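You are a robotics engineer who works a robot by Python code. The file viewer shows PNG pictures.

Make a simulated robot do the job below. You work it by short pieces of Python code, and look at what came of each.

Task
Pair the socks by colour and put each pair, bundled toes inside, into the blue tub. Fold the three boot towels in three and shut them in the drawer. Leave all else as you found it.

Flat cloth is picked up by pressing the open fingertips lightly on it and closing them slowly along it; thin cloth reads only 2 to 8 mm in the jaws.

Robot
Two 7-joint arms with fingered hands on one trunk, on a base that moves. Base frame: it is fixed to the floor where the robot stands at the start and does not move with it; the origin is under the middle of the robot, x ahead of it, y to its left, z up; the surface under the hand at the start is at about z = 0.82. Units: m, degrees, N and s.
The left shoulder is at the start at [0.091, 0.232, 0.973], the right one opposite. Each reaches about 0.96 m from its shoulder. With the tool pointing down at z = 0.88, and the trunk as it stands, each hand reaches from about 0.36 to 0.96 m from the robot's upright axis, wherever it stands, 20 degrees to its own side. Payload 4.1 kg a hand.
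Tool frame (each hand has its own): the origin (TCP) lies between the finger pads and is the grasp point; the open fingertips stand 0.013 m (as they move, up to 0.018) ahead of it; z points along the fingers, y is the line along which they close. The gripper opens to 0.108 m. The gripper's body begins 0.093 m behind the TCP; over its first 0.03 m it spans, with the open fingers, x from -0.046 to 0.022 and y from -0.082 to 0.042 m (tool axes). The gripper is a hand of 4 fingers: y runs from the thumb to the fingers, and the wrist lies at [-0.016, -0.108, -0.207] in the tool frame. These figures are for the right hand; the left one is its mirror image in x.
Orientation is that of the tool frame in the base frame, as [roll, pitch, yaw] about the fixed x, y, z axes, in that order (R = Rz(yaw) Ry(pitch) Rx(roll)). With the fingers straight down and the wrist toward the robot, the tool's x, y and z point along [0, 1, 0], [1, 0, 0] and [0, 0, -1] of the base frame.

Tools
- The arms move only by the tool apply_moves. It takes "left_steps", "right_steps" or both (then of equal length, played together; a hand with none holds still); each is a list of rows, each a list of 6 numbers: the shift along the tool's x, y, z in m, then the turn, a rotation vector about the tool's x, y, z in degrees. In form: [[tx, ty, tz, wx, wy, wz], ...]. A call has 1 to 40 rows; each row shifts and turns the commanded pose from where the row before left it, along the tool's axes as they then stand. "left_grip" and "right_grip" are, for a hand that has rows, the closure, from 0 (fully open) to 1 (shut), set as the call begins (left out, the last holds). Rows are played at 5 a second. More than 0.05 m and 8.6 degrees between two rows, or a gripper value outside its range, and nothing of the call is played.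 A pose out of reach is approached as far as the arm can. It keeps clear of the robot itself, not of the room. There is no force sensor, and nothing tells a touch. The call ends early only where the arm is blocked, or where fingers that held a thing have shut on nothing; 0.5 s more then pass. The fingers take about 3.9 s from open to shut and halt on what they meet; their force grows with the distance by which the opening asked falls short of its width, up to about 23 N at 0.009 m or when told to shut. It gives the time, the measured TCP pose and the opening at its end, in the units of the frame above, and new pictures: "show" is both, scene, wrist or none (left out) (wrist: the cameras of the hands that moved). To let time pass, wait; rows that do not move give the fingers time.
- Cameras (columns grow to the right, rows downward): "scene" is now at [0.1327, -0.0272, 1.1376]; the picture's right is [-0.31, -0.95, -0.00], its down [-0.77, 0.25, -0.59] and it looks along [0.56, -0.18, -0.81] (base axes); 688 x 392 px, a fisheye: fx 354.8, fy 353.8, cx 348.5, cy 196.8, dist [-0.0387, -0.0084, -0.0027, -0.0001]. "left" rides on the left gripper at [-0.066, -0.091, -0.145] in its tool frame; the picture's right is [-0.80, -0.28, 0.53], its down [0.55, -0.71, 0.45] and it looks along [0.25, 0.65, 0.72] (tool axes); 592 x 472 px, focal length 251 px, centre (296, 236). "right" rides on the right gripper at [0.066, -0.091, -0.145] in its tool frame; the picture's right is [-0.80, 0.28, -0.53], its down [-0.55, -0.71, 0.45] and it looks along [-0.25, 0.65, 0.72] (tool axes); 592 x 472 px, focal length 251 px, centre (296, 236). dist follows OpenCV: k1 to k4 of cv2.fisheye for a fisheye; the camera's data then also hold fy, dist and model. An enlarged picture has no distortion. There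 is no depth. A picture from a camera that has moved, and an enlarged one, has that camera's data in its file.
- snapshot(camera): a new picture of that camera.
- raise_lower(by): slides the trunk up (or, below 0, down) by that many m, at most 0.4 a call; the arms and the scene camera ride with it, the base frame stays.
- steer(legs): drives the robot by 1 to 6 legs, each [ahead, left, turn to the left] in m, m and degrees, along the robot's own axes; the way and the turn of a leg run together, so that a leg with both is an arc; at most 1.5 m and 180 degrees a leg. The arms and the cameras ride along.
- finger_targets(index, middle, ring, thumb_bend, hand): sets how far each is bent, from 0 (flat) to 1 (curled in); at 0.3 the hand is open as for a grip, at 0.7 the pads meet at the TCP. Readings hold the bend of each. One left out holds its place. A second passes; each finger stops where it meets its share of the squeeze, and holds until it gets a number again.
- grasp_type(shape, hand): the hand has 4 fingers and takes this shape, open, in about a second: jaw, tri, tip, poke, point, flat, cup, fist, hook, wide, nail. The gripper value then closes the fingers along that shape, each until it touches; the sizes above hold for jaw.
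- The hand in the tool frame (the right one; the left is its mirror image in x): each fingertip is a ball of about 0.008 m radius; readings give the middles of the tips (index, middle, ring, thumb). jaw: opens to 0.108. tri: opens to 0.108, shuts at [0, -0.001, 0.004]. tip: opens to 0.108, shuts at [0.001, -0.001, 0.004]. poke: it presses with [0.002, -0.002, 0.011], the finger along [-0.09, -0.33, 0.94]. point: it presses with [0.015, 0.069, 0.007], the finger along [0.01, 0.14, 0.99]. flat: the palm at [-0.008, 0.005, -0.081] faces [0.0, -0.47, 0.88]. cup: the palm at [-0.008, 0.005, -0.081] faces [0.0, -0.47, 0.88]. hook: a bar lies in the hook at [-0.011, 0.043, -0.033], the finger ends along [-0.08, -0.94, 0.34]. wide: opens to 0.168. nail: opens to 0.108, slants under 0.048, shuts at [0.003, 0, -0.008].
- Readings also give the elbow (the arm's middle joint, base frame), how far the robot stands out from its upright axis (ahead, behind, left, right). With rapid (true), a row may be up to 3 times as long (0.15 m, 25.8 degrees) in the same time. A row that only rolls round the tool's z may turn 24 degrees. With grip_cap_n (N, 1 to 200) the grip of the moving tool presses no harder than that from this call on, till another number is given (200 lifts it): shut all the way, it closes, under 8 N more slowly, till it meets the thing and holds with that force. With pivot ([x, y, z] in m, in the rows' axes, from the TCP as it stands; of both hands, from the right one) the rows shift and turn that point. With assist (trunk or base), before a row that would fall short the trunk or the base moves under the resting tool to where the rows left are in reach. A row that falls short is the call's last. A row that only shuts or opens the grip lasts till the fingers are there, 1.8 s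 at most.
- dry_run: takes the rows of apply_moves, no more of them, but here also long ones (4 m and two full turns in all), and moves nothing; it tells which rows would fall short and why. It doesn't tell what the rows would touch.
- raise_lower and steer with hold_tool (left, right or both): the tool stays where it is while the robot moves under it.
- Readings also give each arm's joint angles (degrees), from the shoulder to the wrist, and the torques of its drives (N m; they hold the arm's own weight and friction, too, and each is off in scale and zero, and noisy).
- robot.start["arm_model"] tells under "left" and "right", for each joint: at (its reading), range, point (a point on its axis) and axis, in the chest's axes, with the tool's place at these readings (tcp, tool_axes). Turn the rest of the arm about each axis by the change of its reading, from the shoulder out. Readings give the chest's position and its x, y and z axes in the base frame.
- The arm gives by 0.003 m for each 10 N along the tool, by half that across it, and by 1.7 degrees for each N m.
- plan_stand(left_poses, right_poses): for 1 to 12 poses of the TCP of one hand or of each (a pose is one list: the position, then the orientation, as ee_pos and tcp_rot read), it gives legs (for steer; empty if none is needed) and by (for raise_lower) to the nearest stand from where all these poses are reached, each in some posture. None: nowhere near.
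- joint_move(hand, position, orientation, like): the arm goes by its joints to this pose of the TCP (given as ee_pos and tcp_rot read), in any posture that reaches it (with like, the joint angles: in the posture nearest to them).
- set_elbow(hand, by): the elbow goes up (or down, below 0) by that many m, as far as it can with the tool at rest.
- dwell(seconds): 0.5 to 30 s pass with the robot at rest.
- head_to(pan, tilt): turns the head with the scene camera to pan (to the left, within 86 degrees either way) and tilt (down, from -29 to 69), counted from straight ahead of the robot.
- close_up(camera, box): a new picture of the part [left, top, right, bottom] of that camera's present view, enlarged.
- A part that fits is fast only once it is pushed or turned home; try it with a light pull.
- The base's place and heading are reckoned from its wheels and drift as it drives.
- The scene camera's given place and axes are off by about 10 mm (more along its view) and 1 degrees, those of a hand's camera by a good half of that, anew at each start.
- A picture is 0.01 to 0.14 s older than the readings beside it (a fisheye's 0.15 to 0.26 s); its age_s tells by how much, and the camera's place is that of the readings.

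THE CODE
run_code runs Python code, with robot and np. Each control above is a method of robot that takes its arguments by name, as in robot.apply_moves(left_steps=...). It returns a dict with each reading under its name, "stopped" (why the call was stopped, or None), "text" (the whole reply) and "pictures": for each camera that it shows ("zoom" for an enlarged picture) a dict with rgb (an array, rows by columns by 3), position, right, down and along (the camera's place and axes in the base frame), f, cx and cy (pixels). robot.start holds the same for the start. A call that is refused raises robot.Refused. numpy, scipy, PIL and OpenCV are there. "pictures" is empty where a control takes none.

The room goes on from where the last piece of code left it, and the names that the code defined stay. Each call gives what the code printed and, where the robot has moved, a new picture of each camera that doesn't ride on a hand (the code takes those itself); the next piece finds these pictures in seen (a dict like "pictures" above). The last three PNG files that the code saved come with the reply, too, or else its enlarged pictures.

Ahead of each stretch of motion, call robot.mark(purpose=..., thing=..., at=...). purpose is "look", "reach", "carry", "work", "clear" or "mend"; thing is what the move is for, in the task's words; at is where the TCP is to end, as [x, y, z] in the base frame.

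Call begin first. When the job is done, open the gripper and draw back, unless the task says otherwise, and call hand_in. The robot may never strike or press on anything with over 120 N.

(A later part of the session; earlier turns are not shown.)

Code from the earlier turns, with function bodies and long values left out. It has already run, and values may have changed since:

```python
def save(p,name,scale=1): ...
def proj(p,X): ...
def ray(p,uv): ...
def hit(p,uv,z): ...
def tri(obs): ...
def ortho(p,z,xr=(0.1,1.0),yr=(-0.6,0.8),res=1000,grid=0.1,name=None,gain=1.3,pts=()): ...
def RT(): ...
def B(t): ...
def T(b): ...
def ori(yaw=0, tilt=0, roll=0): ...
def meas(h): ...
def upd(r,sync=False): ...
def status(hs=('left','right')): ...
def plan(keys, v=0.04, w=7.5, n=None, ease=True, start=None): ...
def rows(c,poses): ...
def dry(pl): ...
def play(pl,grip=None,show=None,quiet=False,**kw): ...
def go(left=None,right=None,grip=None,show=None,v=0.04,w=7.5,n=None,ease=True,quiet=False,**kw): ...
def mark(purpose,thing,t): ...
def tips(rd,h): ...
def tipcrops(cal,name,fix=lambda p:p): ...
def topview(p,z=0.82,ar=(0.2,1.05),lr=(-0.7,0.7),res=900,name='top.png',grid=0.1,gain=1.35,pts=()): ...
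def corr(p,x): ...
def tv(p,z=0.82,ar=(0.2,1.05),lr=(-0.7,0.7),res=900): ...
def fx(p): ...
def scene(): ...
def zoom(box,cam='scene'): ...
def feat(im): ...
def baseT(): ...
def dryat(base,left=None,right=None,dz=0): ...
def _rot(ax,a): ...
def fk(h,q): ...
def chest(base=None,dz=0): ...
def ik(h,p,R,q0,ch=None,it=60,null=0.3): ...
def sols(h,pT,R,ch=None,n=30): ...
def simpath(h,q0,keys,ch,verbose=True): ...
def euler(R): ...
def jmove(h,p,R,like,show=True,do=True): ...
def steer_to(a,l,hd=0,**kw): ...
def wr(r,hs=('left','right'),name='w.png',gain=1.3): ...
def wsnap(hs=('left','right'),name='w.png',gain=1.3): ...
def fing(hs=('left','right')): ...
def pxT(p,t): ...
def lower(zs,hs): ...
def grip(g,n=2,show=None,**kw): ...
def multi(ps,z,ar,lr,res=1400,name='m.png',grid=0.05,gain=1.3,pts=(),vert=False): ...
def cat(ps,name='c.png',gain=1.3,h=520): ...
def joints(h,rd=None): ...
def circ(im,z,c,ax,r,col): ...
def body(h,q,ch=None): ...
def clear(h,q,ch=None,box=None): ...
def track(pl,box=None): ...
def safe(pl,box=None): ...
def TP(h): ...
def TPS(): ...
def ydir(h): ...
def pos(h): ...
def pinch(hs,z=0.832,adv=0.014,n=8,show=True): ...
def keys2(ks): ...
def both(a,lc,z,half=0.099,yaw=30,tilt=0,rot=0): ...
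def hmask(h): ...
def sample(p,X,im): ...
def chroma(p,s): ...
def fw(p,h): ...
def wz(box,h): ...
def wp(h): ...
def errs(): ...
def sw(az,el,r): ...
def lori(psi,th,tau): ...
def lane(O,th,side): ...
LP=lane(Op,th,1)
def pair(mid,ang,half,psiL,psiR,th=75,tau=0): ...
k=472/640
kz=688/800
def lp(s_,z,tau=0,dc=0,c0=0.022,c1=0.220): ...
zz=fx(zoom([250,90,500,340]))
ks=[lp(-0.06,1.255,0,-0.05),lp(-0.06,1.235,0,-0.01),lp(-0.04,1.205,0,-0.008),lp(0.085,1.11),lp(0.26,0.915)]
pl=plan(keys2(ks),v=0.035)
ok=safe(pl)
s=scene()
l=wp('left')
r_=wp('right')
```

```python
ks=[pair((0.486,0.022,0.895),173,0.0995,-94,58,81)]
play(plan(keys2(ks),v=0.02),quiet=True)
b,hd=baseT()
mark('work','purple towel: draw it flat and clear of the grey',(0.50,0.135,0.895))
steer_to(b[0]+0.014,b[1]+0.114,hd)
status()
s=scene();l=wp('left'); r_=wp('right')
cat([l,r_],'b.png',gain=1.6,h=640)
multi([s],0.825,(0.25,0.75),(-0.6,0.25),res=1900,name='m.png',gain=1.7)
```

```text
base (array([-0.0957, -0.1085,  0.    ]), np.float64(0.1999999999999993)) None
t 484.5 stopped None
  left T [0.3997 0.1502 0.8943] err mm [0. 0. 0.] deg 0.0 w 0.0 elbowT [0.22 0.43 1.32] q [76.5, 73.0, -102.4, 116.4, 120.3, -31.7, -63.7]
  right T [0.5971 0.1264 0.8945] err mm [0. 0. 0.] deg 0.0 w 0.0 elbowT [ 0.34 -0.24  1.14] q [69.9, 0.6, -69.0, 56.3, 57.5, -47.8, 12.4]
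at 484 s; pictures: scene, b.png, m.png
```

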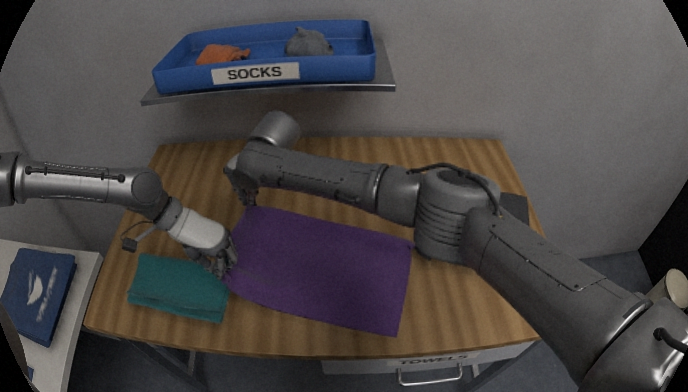

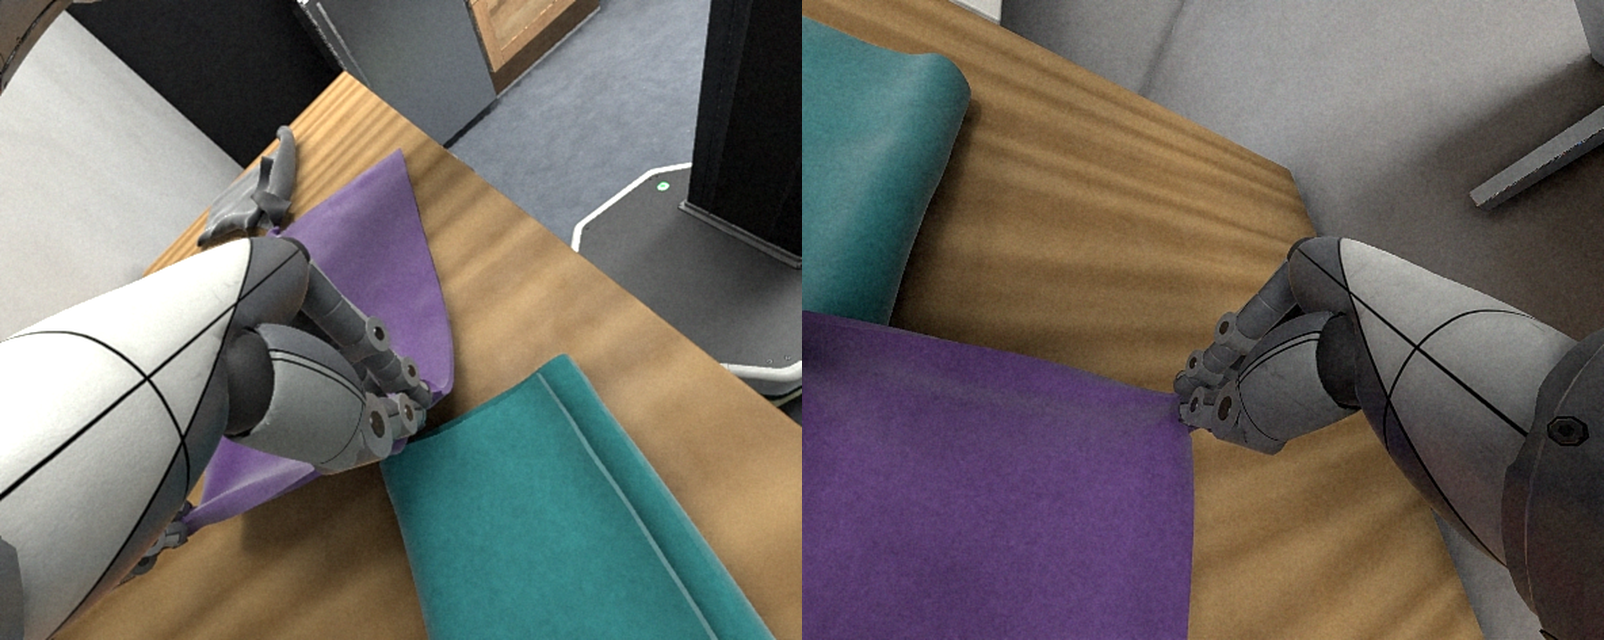

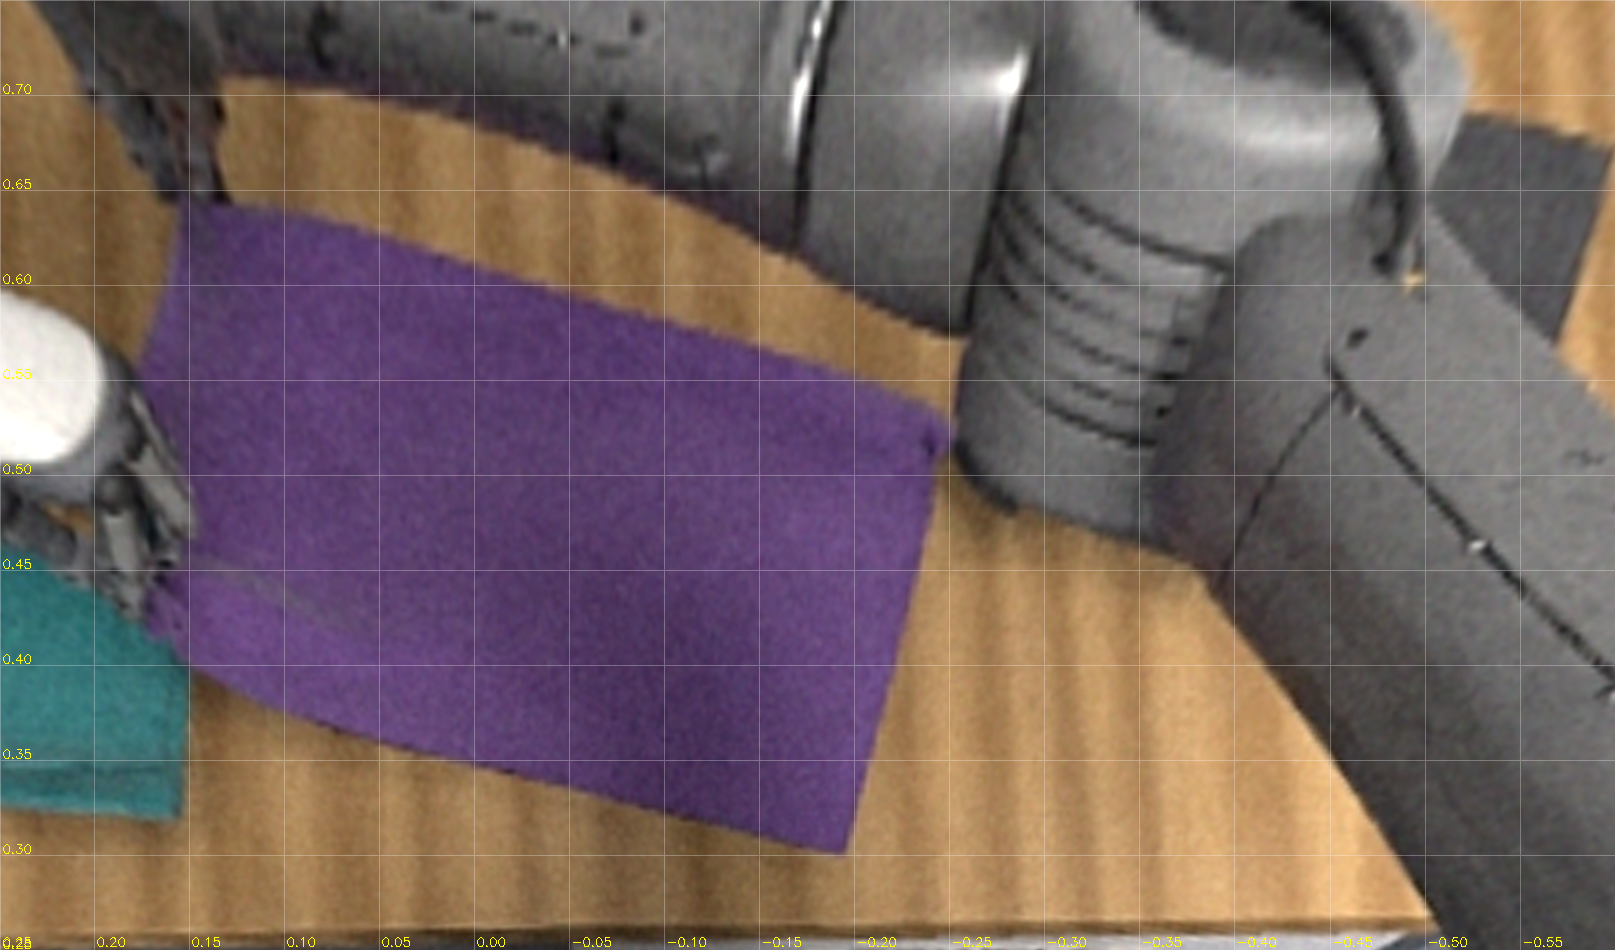

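```python
th=76.5;Op=(0.535,-0.251);LP=lane(Op,th,1)
def lp(s_,z,tau=0,ds=0.007,psiL=-96,psiR=58): return (LP(s_-ds,0.2225,z),lori(psiL,th,tau)),(LP(s_+ds,0.025,z),lori(psiR,th,tau))
ks=[lp(0.33,0.928,0),lp(0.27,0.94,-5),lp(0.215,0.905,-12),lp(0.176,0.846,-17)]
pl=plan(keys2(ks),v=0.026)
mark('work','purple towel: fold the first third over',LP(0.176,0.12,0.846))
if safe(pl):
    play(pl)
    s=scene();l=wp('left'); r_=wp('right')
cat([l,r_],'b.png',gain=1.6,h=640)
multi([s,l],0.828,(0.25,0.65),(-0.35,0.15),res=1800,name='m.png',gain=1.7)
```

```text
track left {'shelf': 0.199, 'wall': 0.456} err 0.0 end q [  80.   44. -112.  123.   56.  -37.   11.]
track right {'shelf': 0.06, 'wall': 0.268} err 0.0 end q [ 45.  31. -64.  92.  52. -31.  10.]
dry: ['every row is in reach'] rows 11
t 487.2 stopped None
  left T [ 0.3573 -0.0366  0.8476] err mm [-0.8 -1.9  1.6] deg 0.3 w 0.0 elbowT [0.34 0.29 1.27] q [80.1, 44.0, -112.8, 123.5, 54.7, -36.7, 11.6]
  right T [ 0.5523 -0.0686  0.8468] err mm [-1.1 -1.4  0.8] deg 0.2 w 0.0 elbowT [ 0.27 -0.48  1.05] q [44.3, 30.7, -62.5, 92.6, 50.4, -32.9, 9.6]
at 487 s; pictures: scene, b.png, m.png
```

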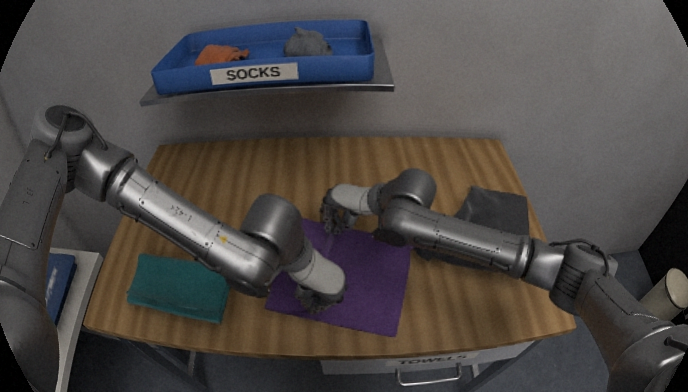

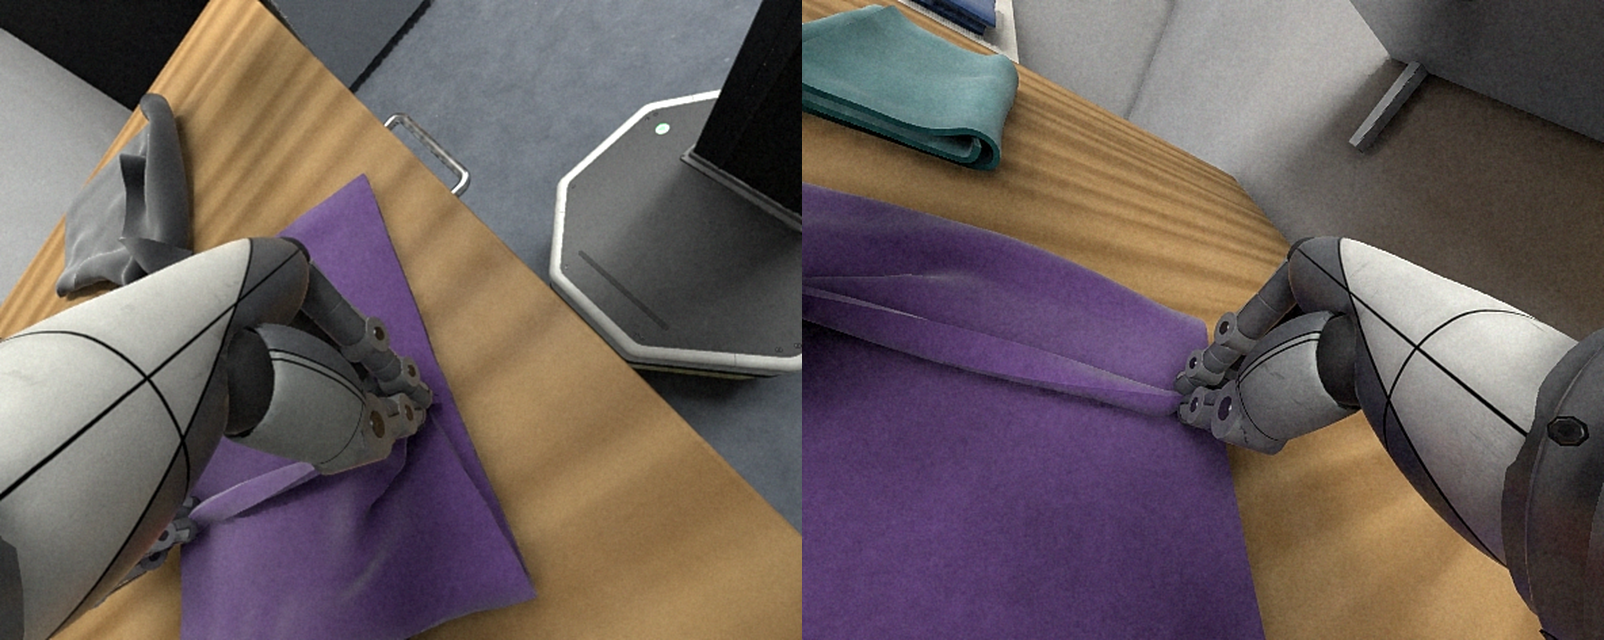

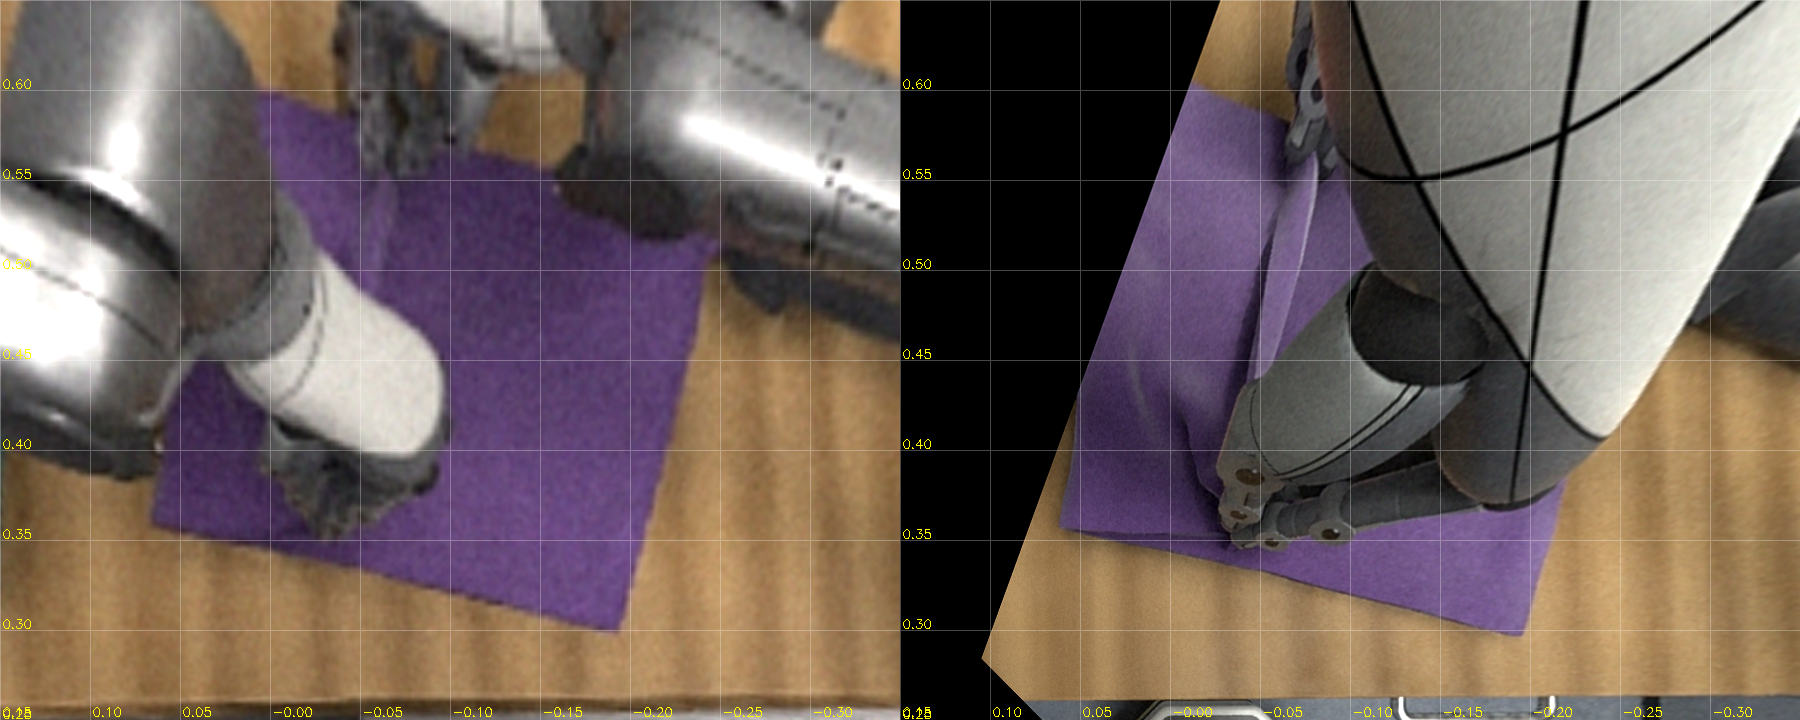

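```python
mark('clear','purple towel: let go of the first third',LP(0.2,0.12,0.9))
play(plan(keys2([lp(0.158,0.849,-14)]),n=8,ease=False),grip={'left':0.64,'right':0.64},quiet=True)
ks=[lp(0.15,0.875,-10),lp(0.20,0.905,-4,0,-98,64),lp(0.25,0.895,0,0,-100,68)]
pl=plan(keys2(ks),v=0.026)
mark('reach','purple towel: the corners of its crease',LP(0.25,0.12,0.895))
if safe(pl): play(pl,grip={'left':0.55,'right':0.55})
s=scene();l=wp('left'); r_=wp('right')
cat([l,r_],'b.png',gain=1.6,h=640)
multi([s,l],0.83,(0.25,0.65),(-0.35,0.15),res=1800,name='m.png',gain=1.7)
multi([r_],0.83,(0.35,0.7),(-0.25,0.15),res=1800,name='n.png',gain=1.7)
```

```text
track left {'shelf': 0.21, 'wall': 0.467} err 0.0 end q [  85.   61. -112.  122.  109.  -22.  -47.]
track right {'shelf': 0.077, 'wall': 0.299} err 0.0 end q [ 64.  22. -70.  82.  65. -49.   4.]
dry: ['every row is in reach'] rows 7
t 492.0 stopped None
  left T [0.3767 0.0436 0.8956] err mm [-0.3 -0.4  0.6] deg 0.1 w 0.0473 elbowT [0.28 0.37 1.33] q [85.1, 61.1, -112.2, 123.1, 106.4, -21.3, -45.1]
  right T [ 0.5684 -0.0023  0.8946] err mm [-0.6 -0.3 -0.4] deg 0.0 w 0.0479 elbowT [ 0.34 -0.39  1.14] q [63.4, 21.9, -69.9, 83.0, 63.6, -49.3, 4.4]
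at 492 s; pictures: scene, b.png, m.png, n.png
```

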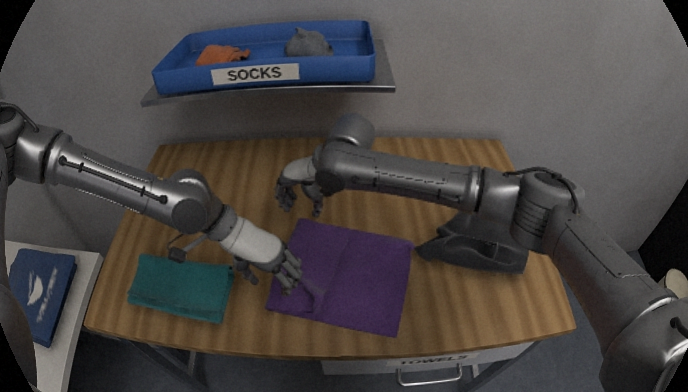

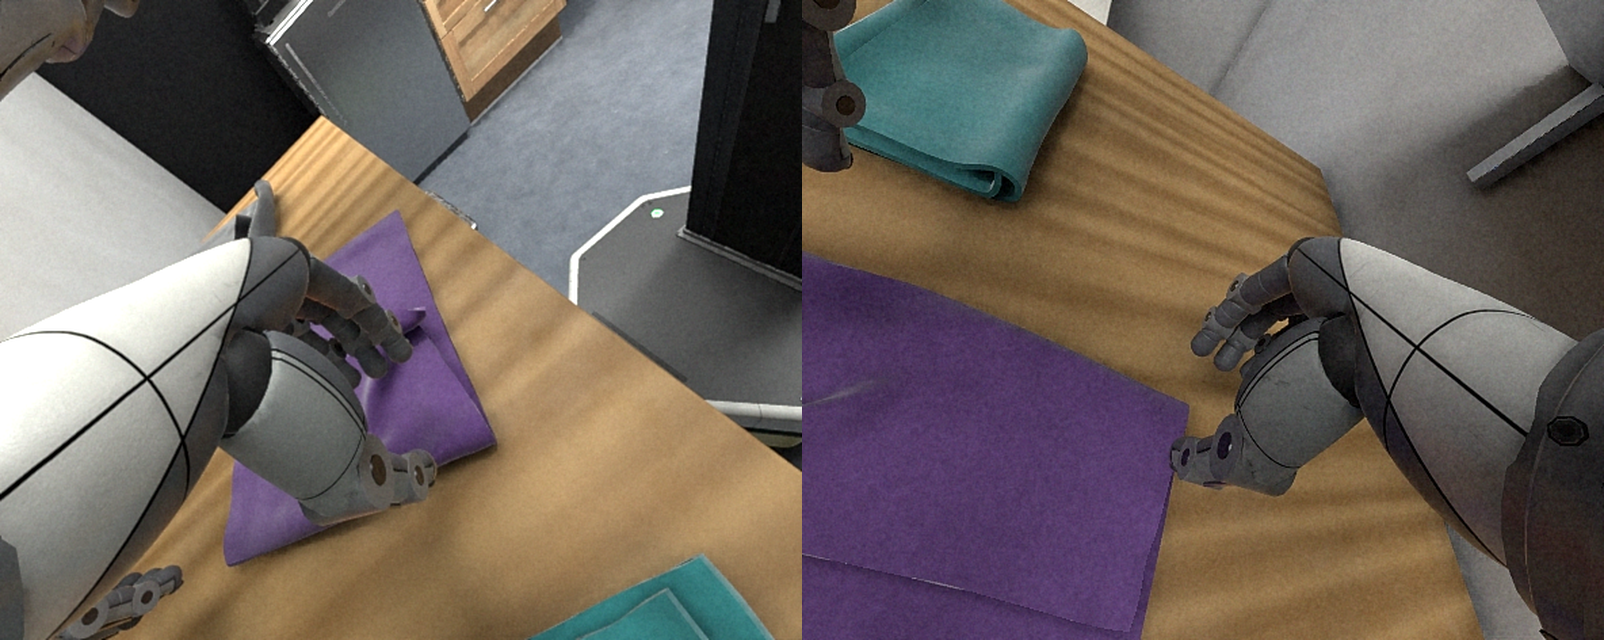

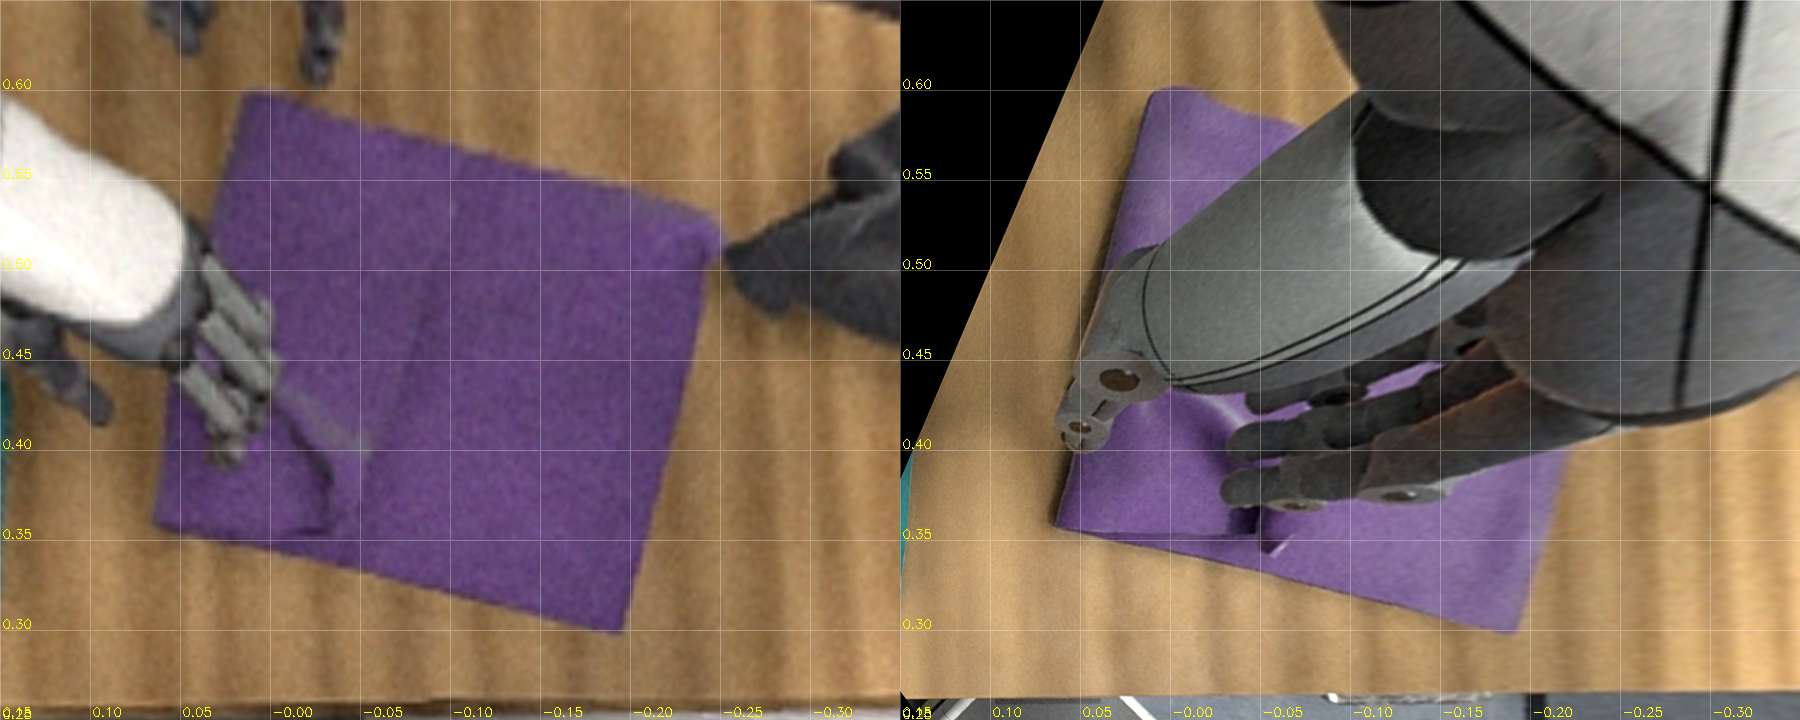

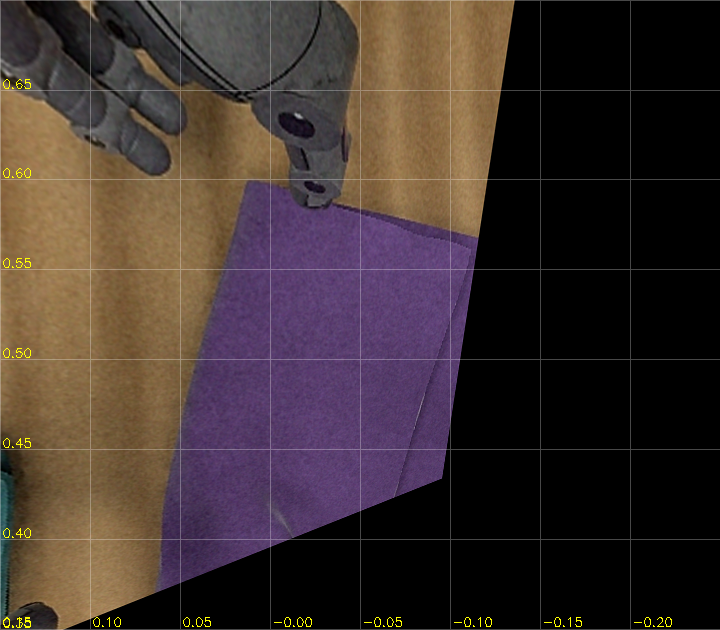

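```python
zz=fx(zoom([262,262,345,330]));zl=wz([260,200,380,350],'left')
cat([zz,zl],'a.png',gain=2.0,h=760)
```

```text
at 492 s; pictures: a.png
```

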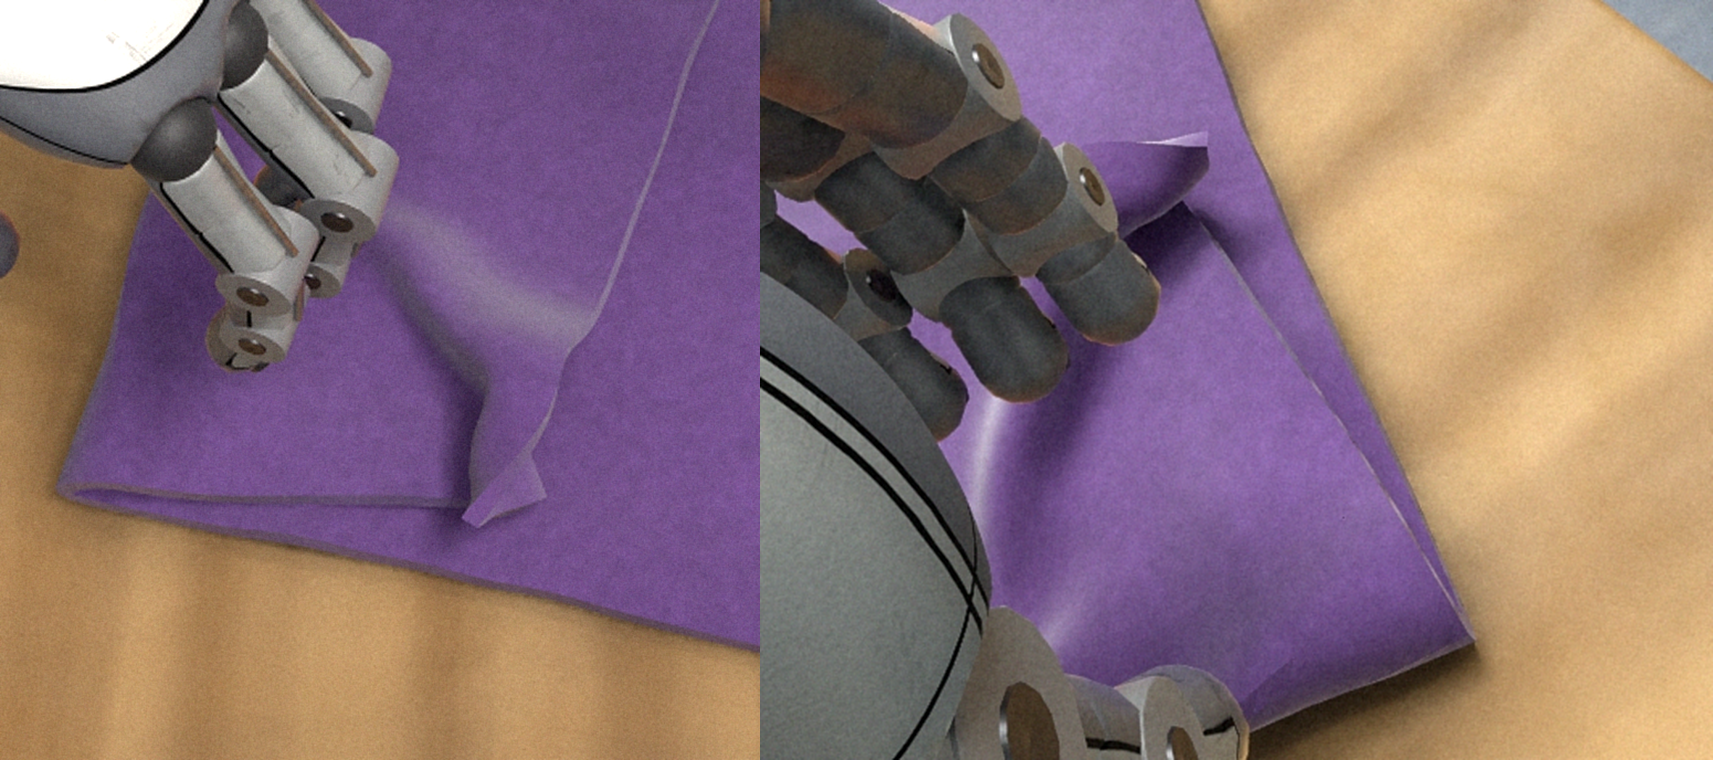

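```python
mark('work','purple towel: smooth the corner of the flap',(0.345,-0.058,0.845))
pl=plan({'left':[((0.374,0.022,0.86),ori(-102)),((0.369,0.005,0.846),ori(-104)),((0.345,-0.058,0.8445),ori(-106)),((0.345,-0.062,0.875),ori(-104)),((0.372,0.04,0.885),lori(-102,th,0))]},v=0.022)
if safe(pl): play(pl)
s=scene();l=wp('left'); r_=wp('right')
zz=fx(zoom([262,262,345,330]));zl=wz([260,200,380,350],'left')
cat([zz,zl],'a.png',gain=2.0,h=760)
multi([s,l],0.83,(0.25,0.65),(-0.35,0.15),res=1800,name='m.png',gain=1.7)
```

```text
track left {'shelf': 0.209, 'wall': 0.465} err 0.0 end q [  83.   60. -110.  122.  107.  -23.  -48.]
dry: ['every row is in reach'] rows 14
t 495.4 stopped None
  left T [0.3717 0.04   0.8854] err mm [-0.3  0.   0.4] deg 0.2 w 0.0473 elbowT [0.28 0.37 1.32] q [83.3, 60.2, -110.9, 122.7, 105.5, -22.4, -46.5]
at 495 s; pictures: scene, a.png, m.png
```

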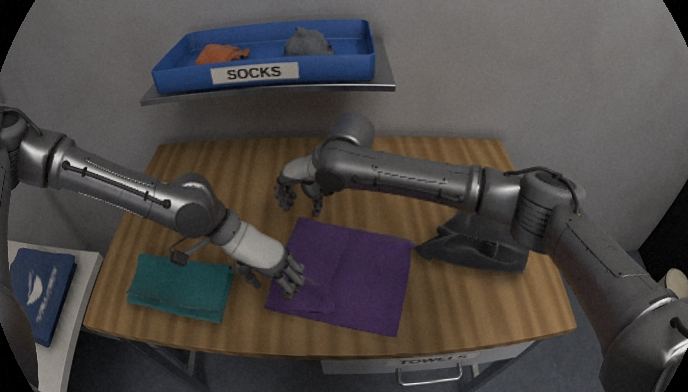

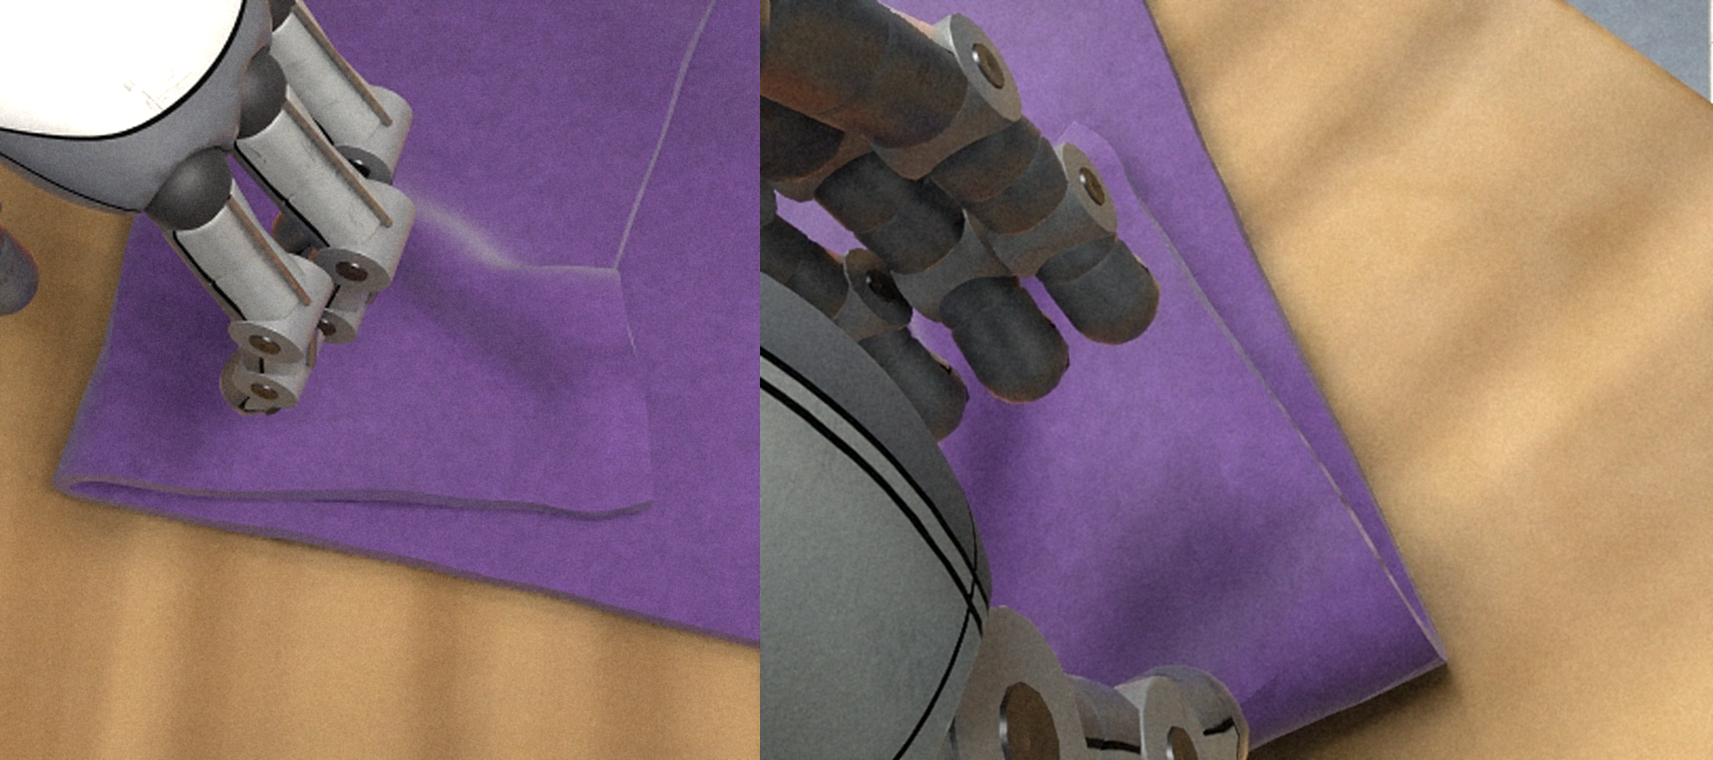

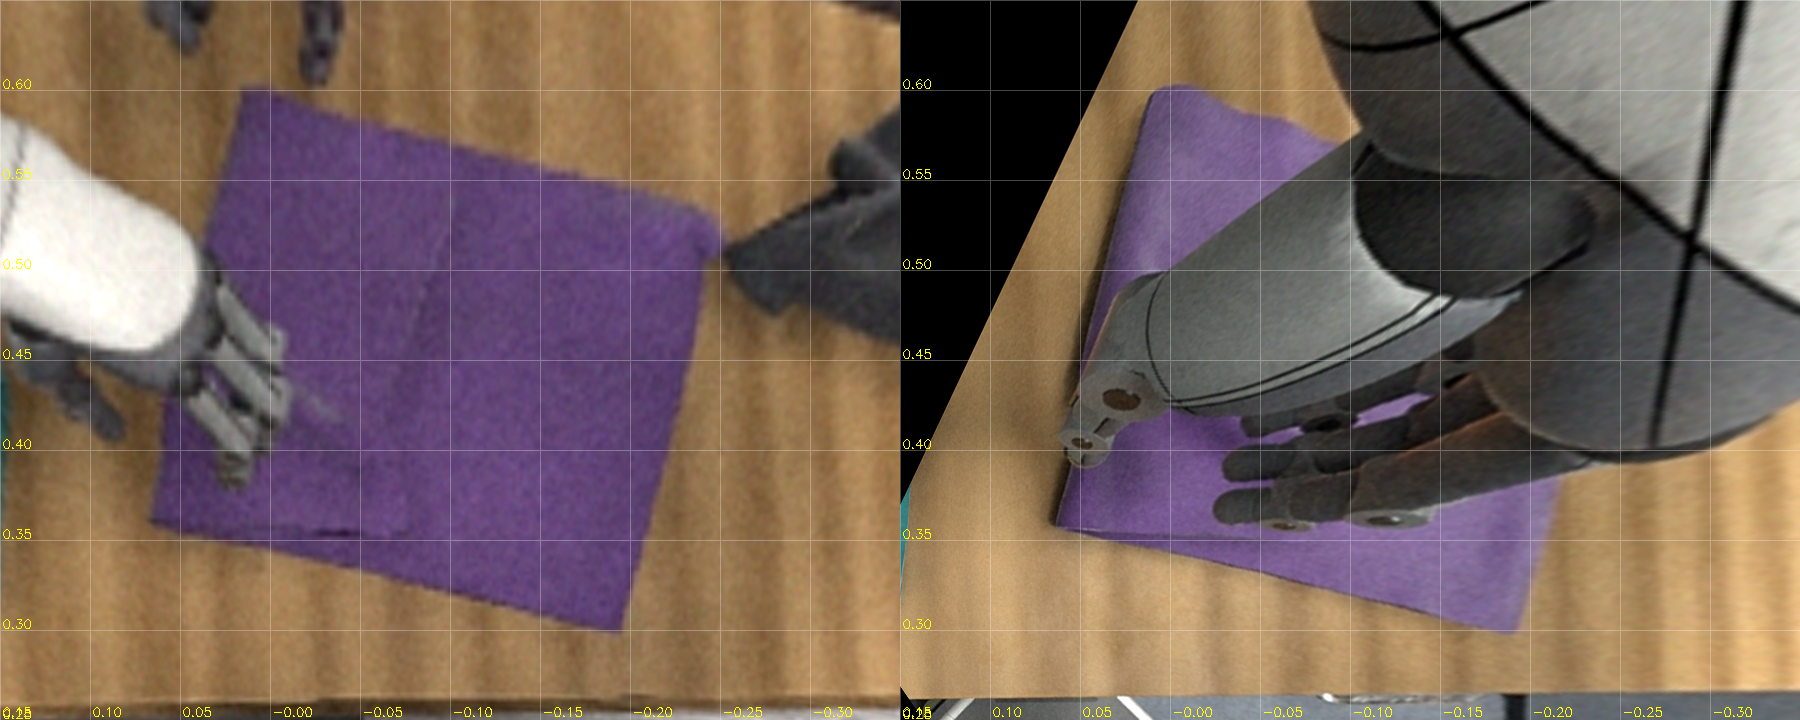

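```python
def lp2(sL,sR,z,tau=0,psiL=-101,psiR=70,cL=0.215,cR=0.03): return (LP(sL,cL,z),lori(psiL,th,tau)),(LP(sR,cR,z),lori(psiR,th,tau))
mark('reach','purple towel: pinch the corners of its crease',LP(0.256,0.12,0.833))
play(plan(keys2([lp2(0.254,0.259,0.868),lp2(0.254,0.259,0.848)]),v=0.018),grip={'left':0.63,'right':0.63},quiet=True)
pinch(['left','right'],z=0.833,adv={'left':0.011,'right':-0.011})
l=wz([200,180,480,420],'left'); r_=wz([130,180,410,420],'right')
cat([l,r_],'b.png',gain=1.8,h=700)
```

```text
left press err [-0.4 -1.2  3.4]
right press err [-0.1 -0.4  3.5]
t 500.5 stopped None
  left T [0.3831 0.0345 0.8368] err mm [-0.  -0.9  3.8] deg 0.4 w 0.0082 elbowT [0.3  0.36 1.28] q [77.9, 55.5, -110.4, 115.7, 105.7, -20.6, -49.6]
  right T [ 0.5619 -0.0018  0.8367] err mm [-0.6  0.7  3.7] deg 0.3 w 0.0054 elbowT [ 0.33 -0.38  1.11] q [60.0, 18.8, -71.6, 76.9, 64.1, -45.3, -2.1]
  left w 0.0082 bend [0.66, 0.67, 0.71, 0.69] tipz [0.8322 0.8339 0.8362 0.8324] tool [[-0.0072, 0.0139, 0.0046], [0.0107, 0.0127, 0.003], [0.0268, 0.0035, 0.0007], [-0.0003, -0.0126, 0.0043]]
  right w 0.0054 bend [0.71, 0.71, 0.72, 0.61] tipz [0.8327 0.8328 0.8363 0.8332] tool [[0.0096, 0.0012, 0.004], [-0.0099, 0.0047, 0.0039], [-0.0266, 0.0, 0.0004], [-0.0012, -0.0189, 0.0036]]
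at 501 s; pictures: scene, b.png
```

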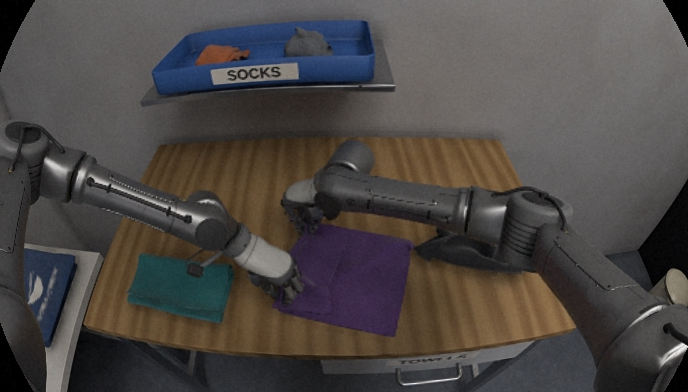

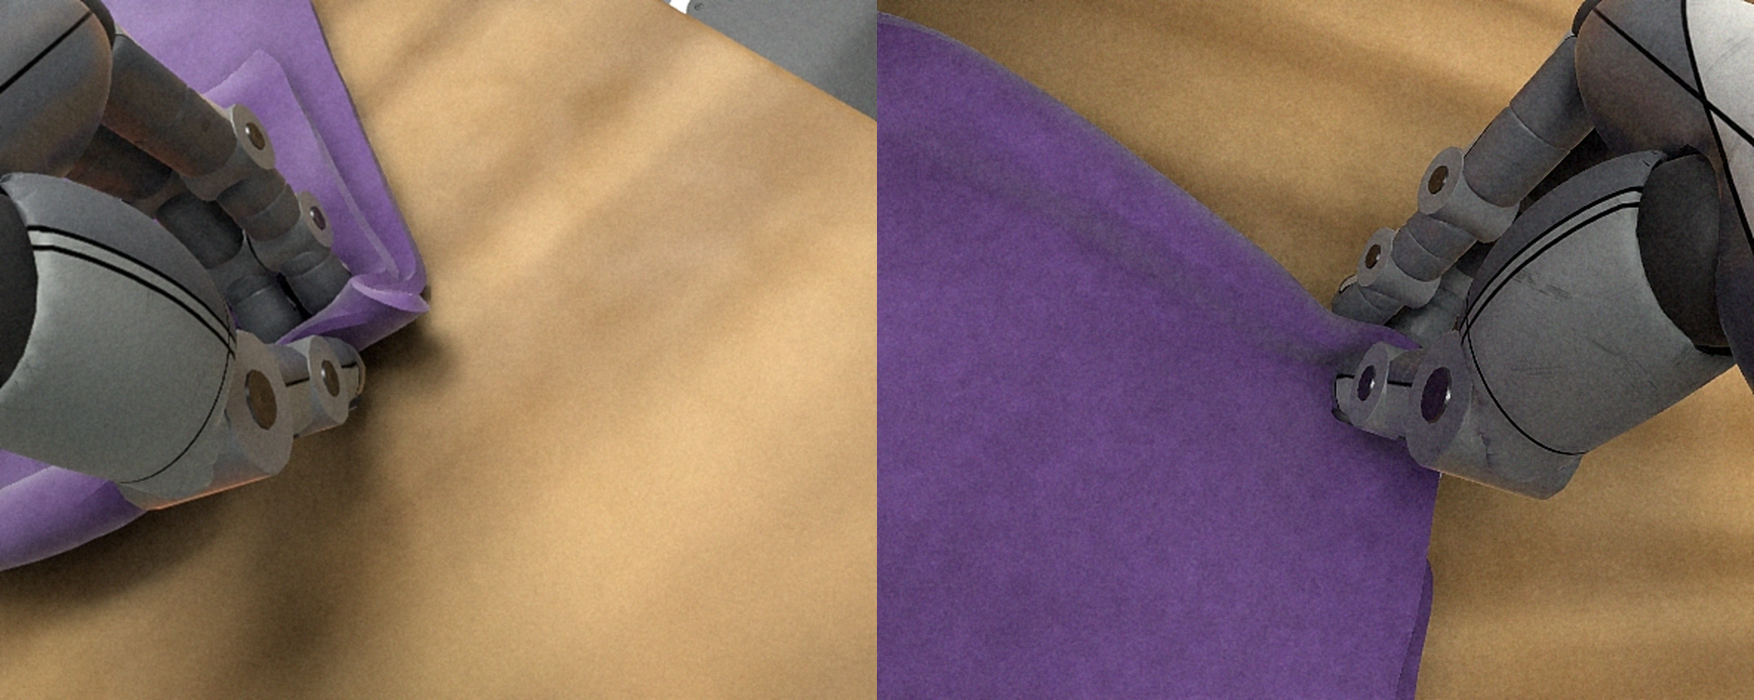

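```python
mark('work','purple towel: fold the doubled part over the last third',LP(0.036,0.12,0.853))
ks=[lp2(s_,s_+0.003,z,t,psiL=pL,psiR=pR) for s_,z,t,pL,pR in[(0.235,0.858,0,-101,70),(0.21,0.886,-1,-101,69),(0.168,0.912,-4,-100,68),(0.122,0.916,-8,-99,66),(0.078,0.899,-12,-98,64),(0.049,0.874,-15,-98,63),(0.036,0.853,-17,-98,62)]]
pl=plan(keys2(ks),v=0.026)
if safe(pl):
    play(pl)
    s=scene();l=wp('left'); r_=wp('right')
cat([l,r_],'b.png',gain=1.6,h=640)
cat([fx(zoom([310,215,440,345]))],'a.png',gain=2.0,h=800)
multi([s,l],0.832,(0.25,0.65),(-0.35,0.05),res=2200,name='m.png',gain=1.7)
```

```text
track left {'shelf': 0.207, 'wall': 0.46} err 0.0 end q [  84.   26. -109.  116.   59.  -40.   20.]
track right {'shelf': 0.091, 'wall': 0.306} err 0.0 end q [ 40.  50. -62. 104.  71. -28.  -9.]
dry: ['every row is in reach'] rows 12
t 503.7 stopped None
  left T [ 0.3336 -0.1683  0.8534] err mm [-0.7 -2.5  0.4] deg 0.1 w 0.0065 elbowT [0.37 0.17 1.26] q [84.7, 25.5, -110.5, 116.4, 57.2, -39.1, 22.3]
  right T [ 0.5152 -0.2083  0.854 ] err mm [ 0.3 -2.3  1. ] deg 0.2 w 0.0 elbowT [ 0.22 -0.6   1.1 ] q [39.9, 50.3, -61.5, 104.7, 70.2, -28.1, -8.9]
at 504 s; pictures: scene, b.png, a.png, m.png
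```

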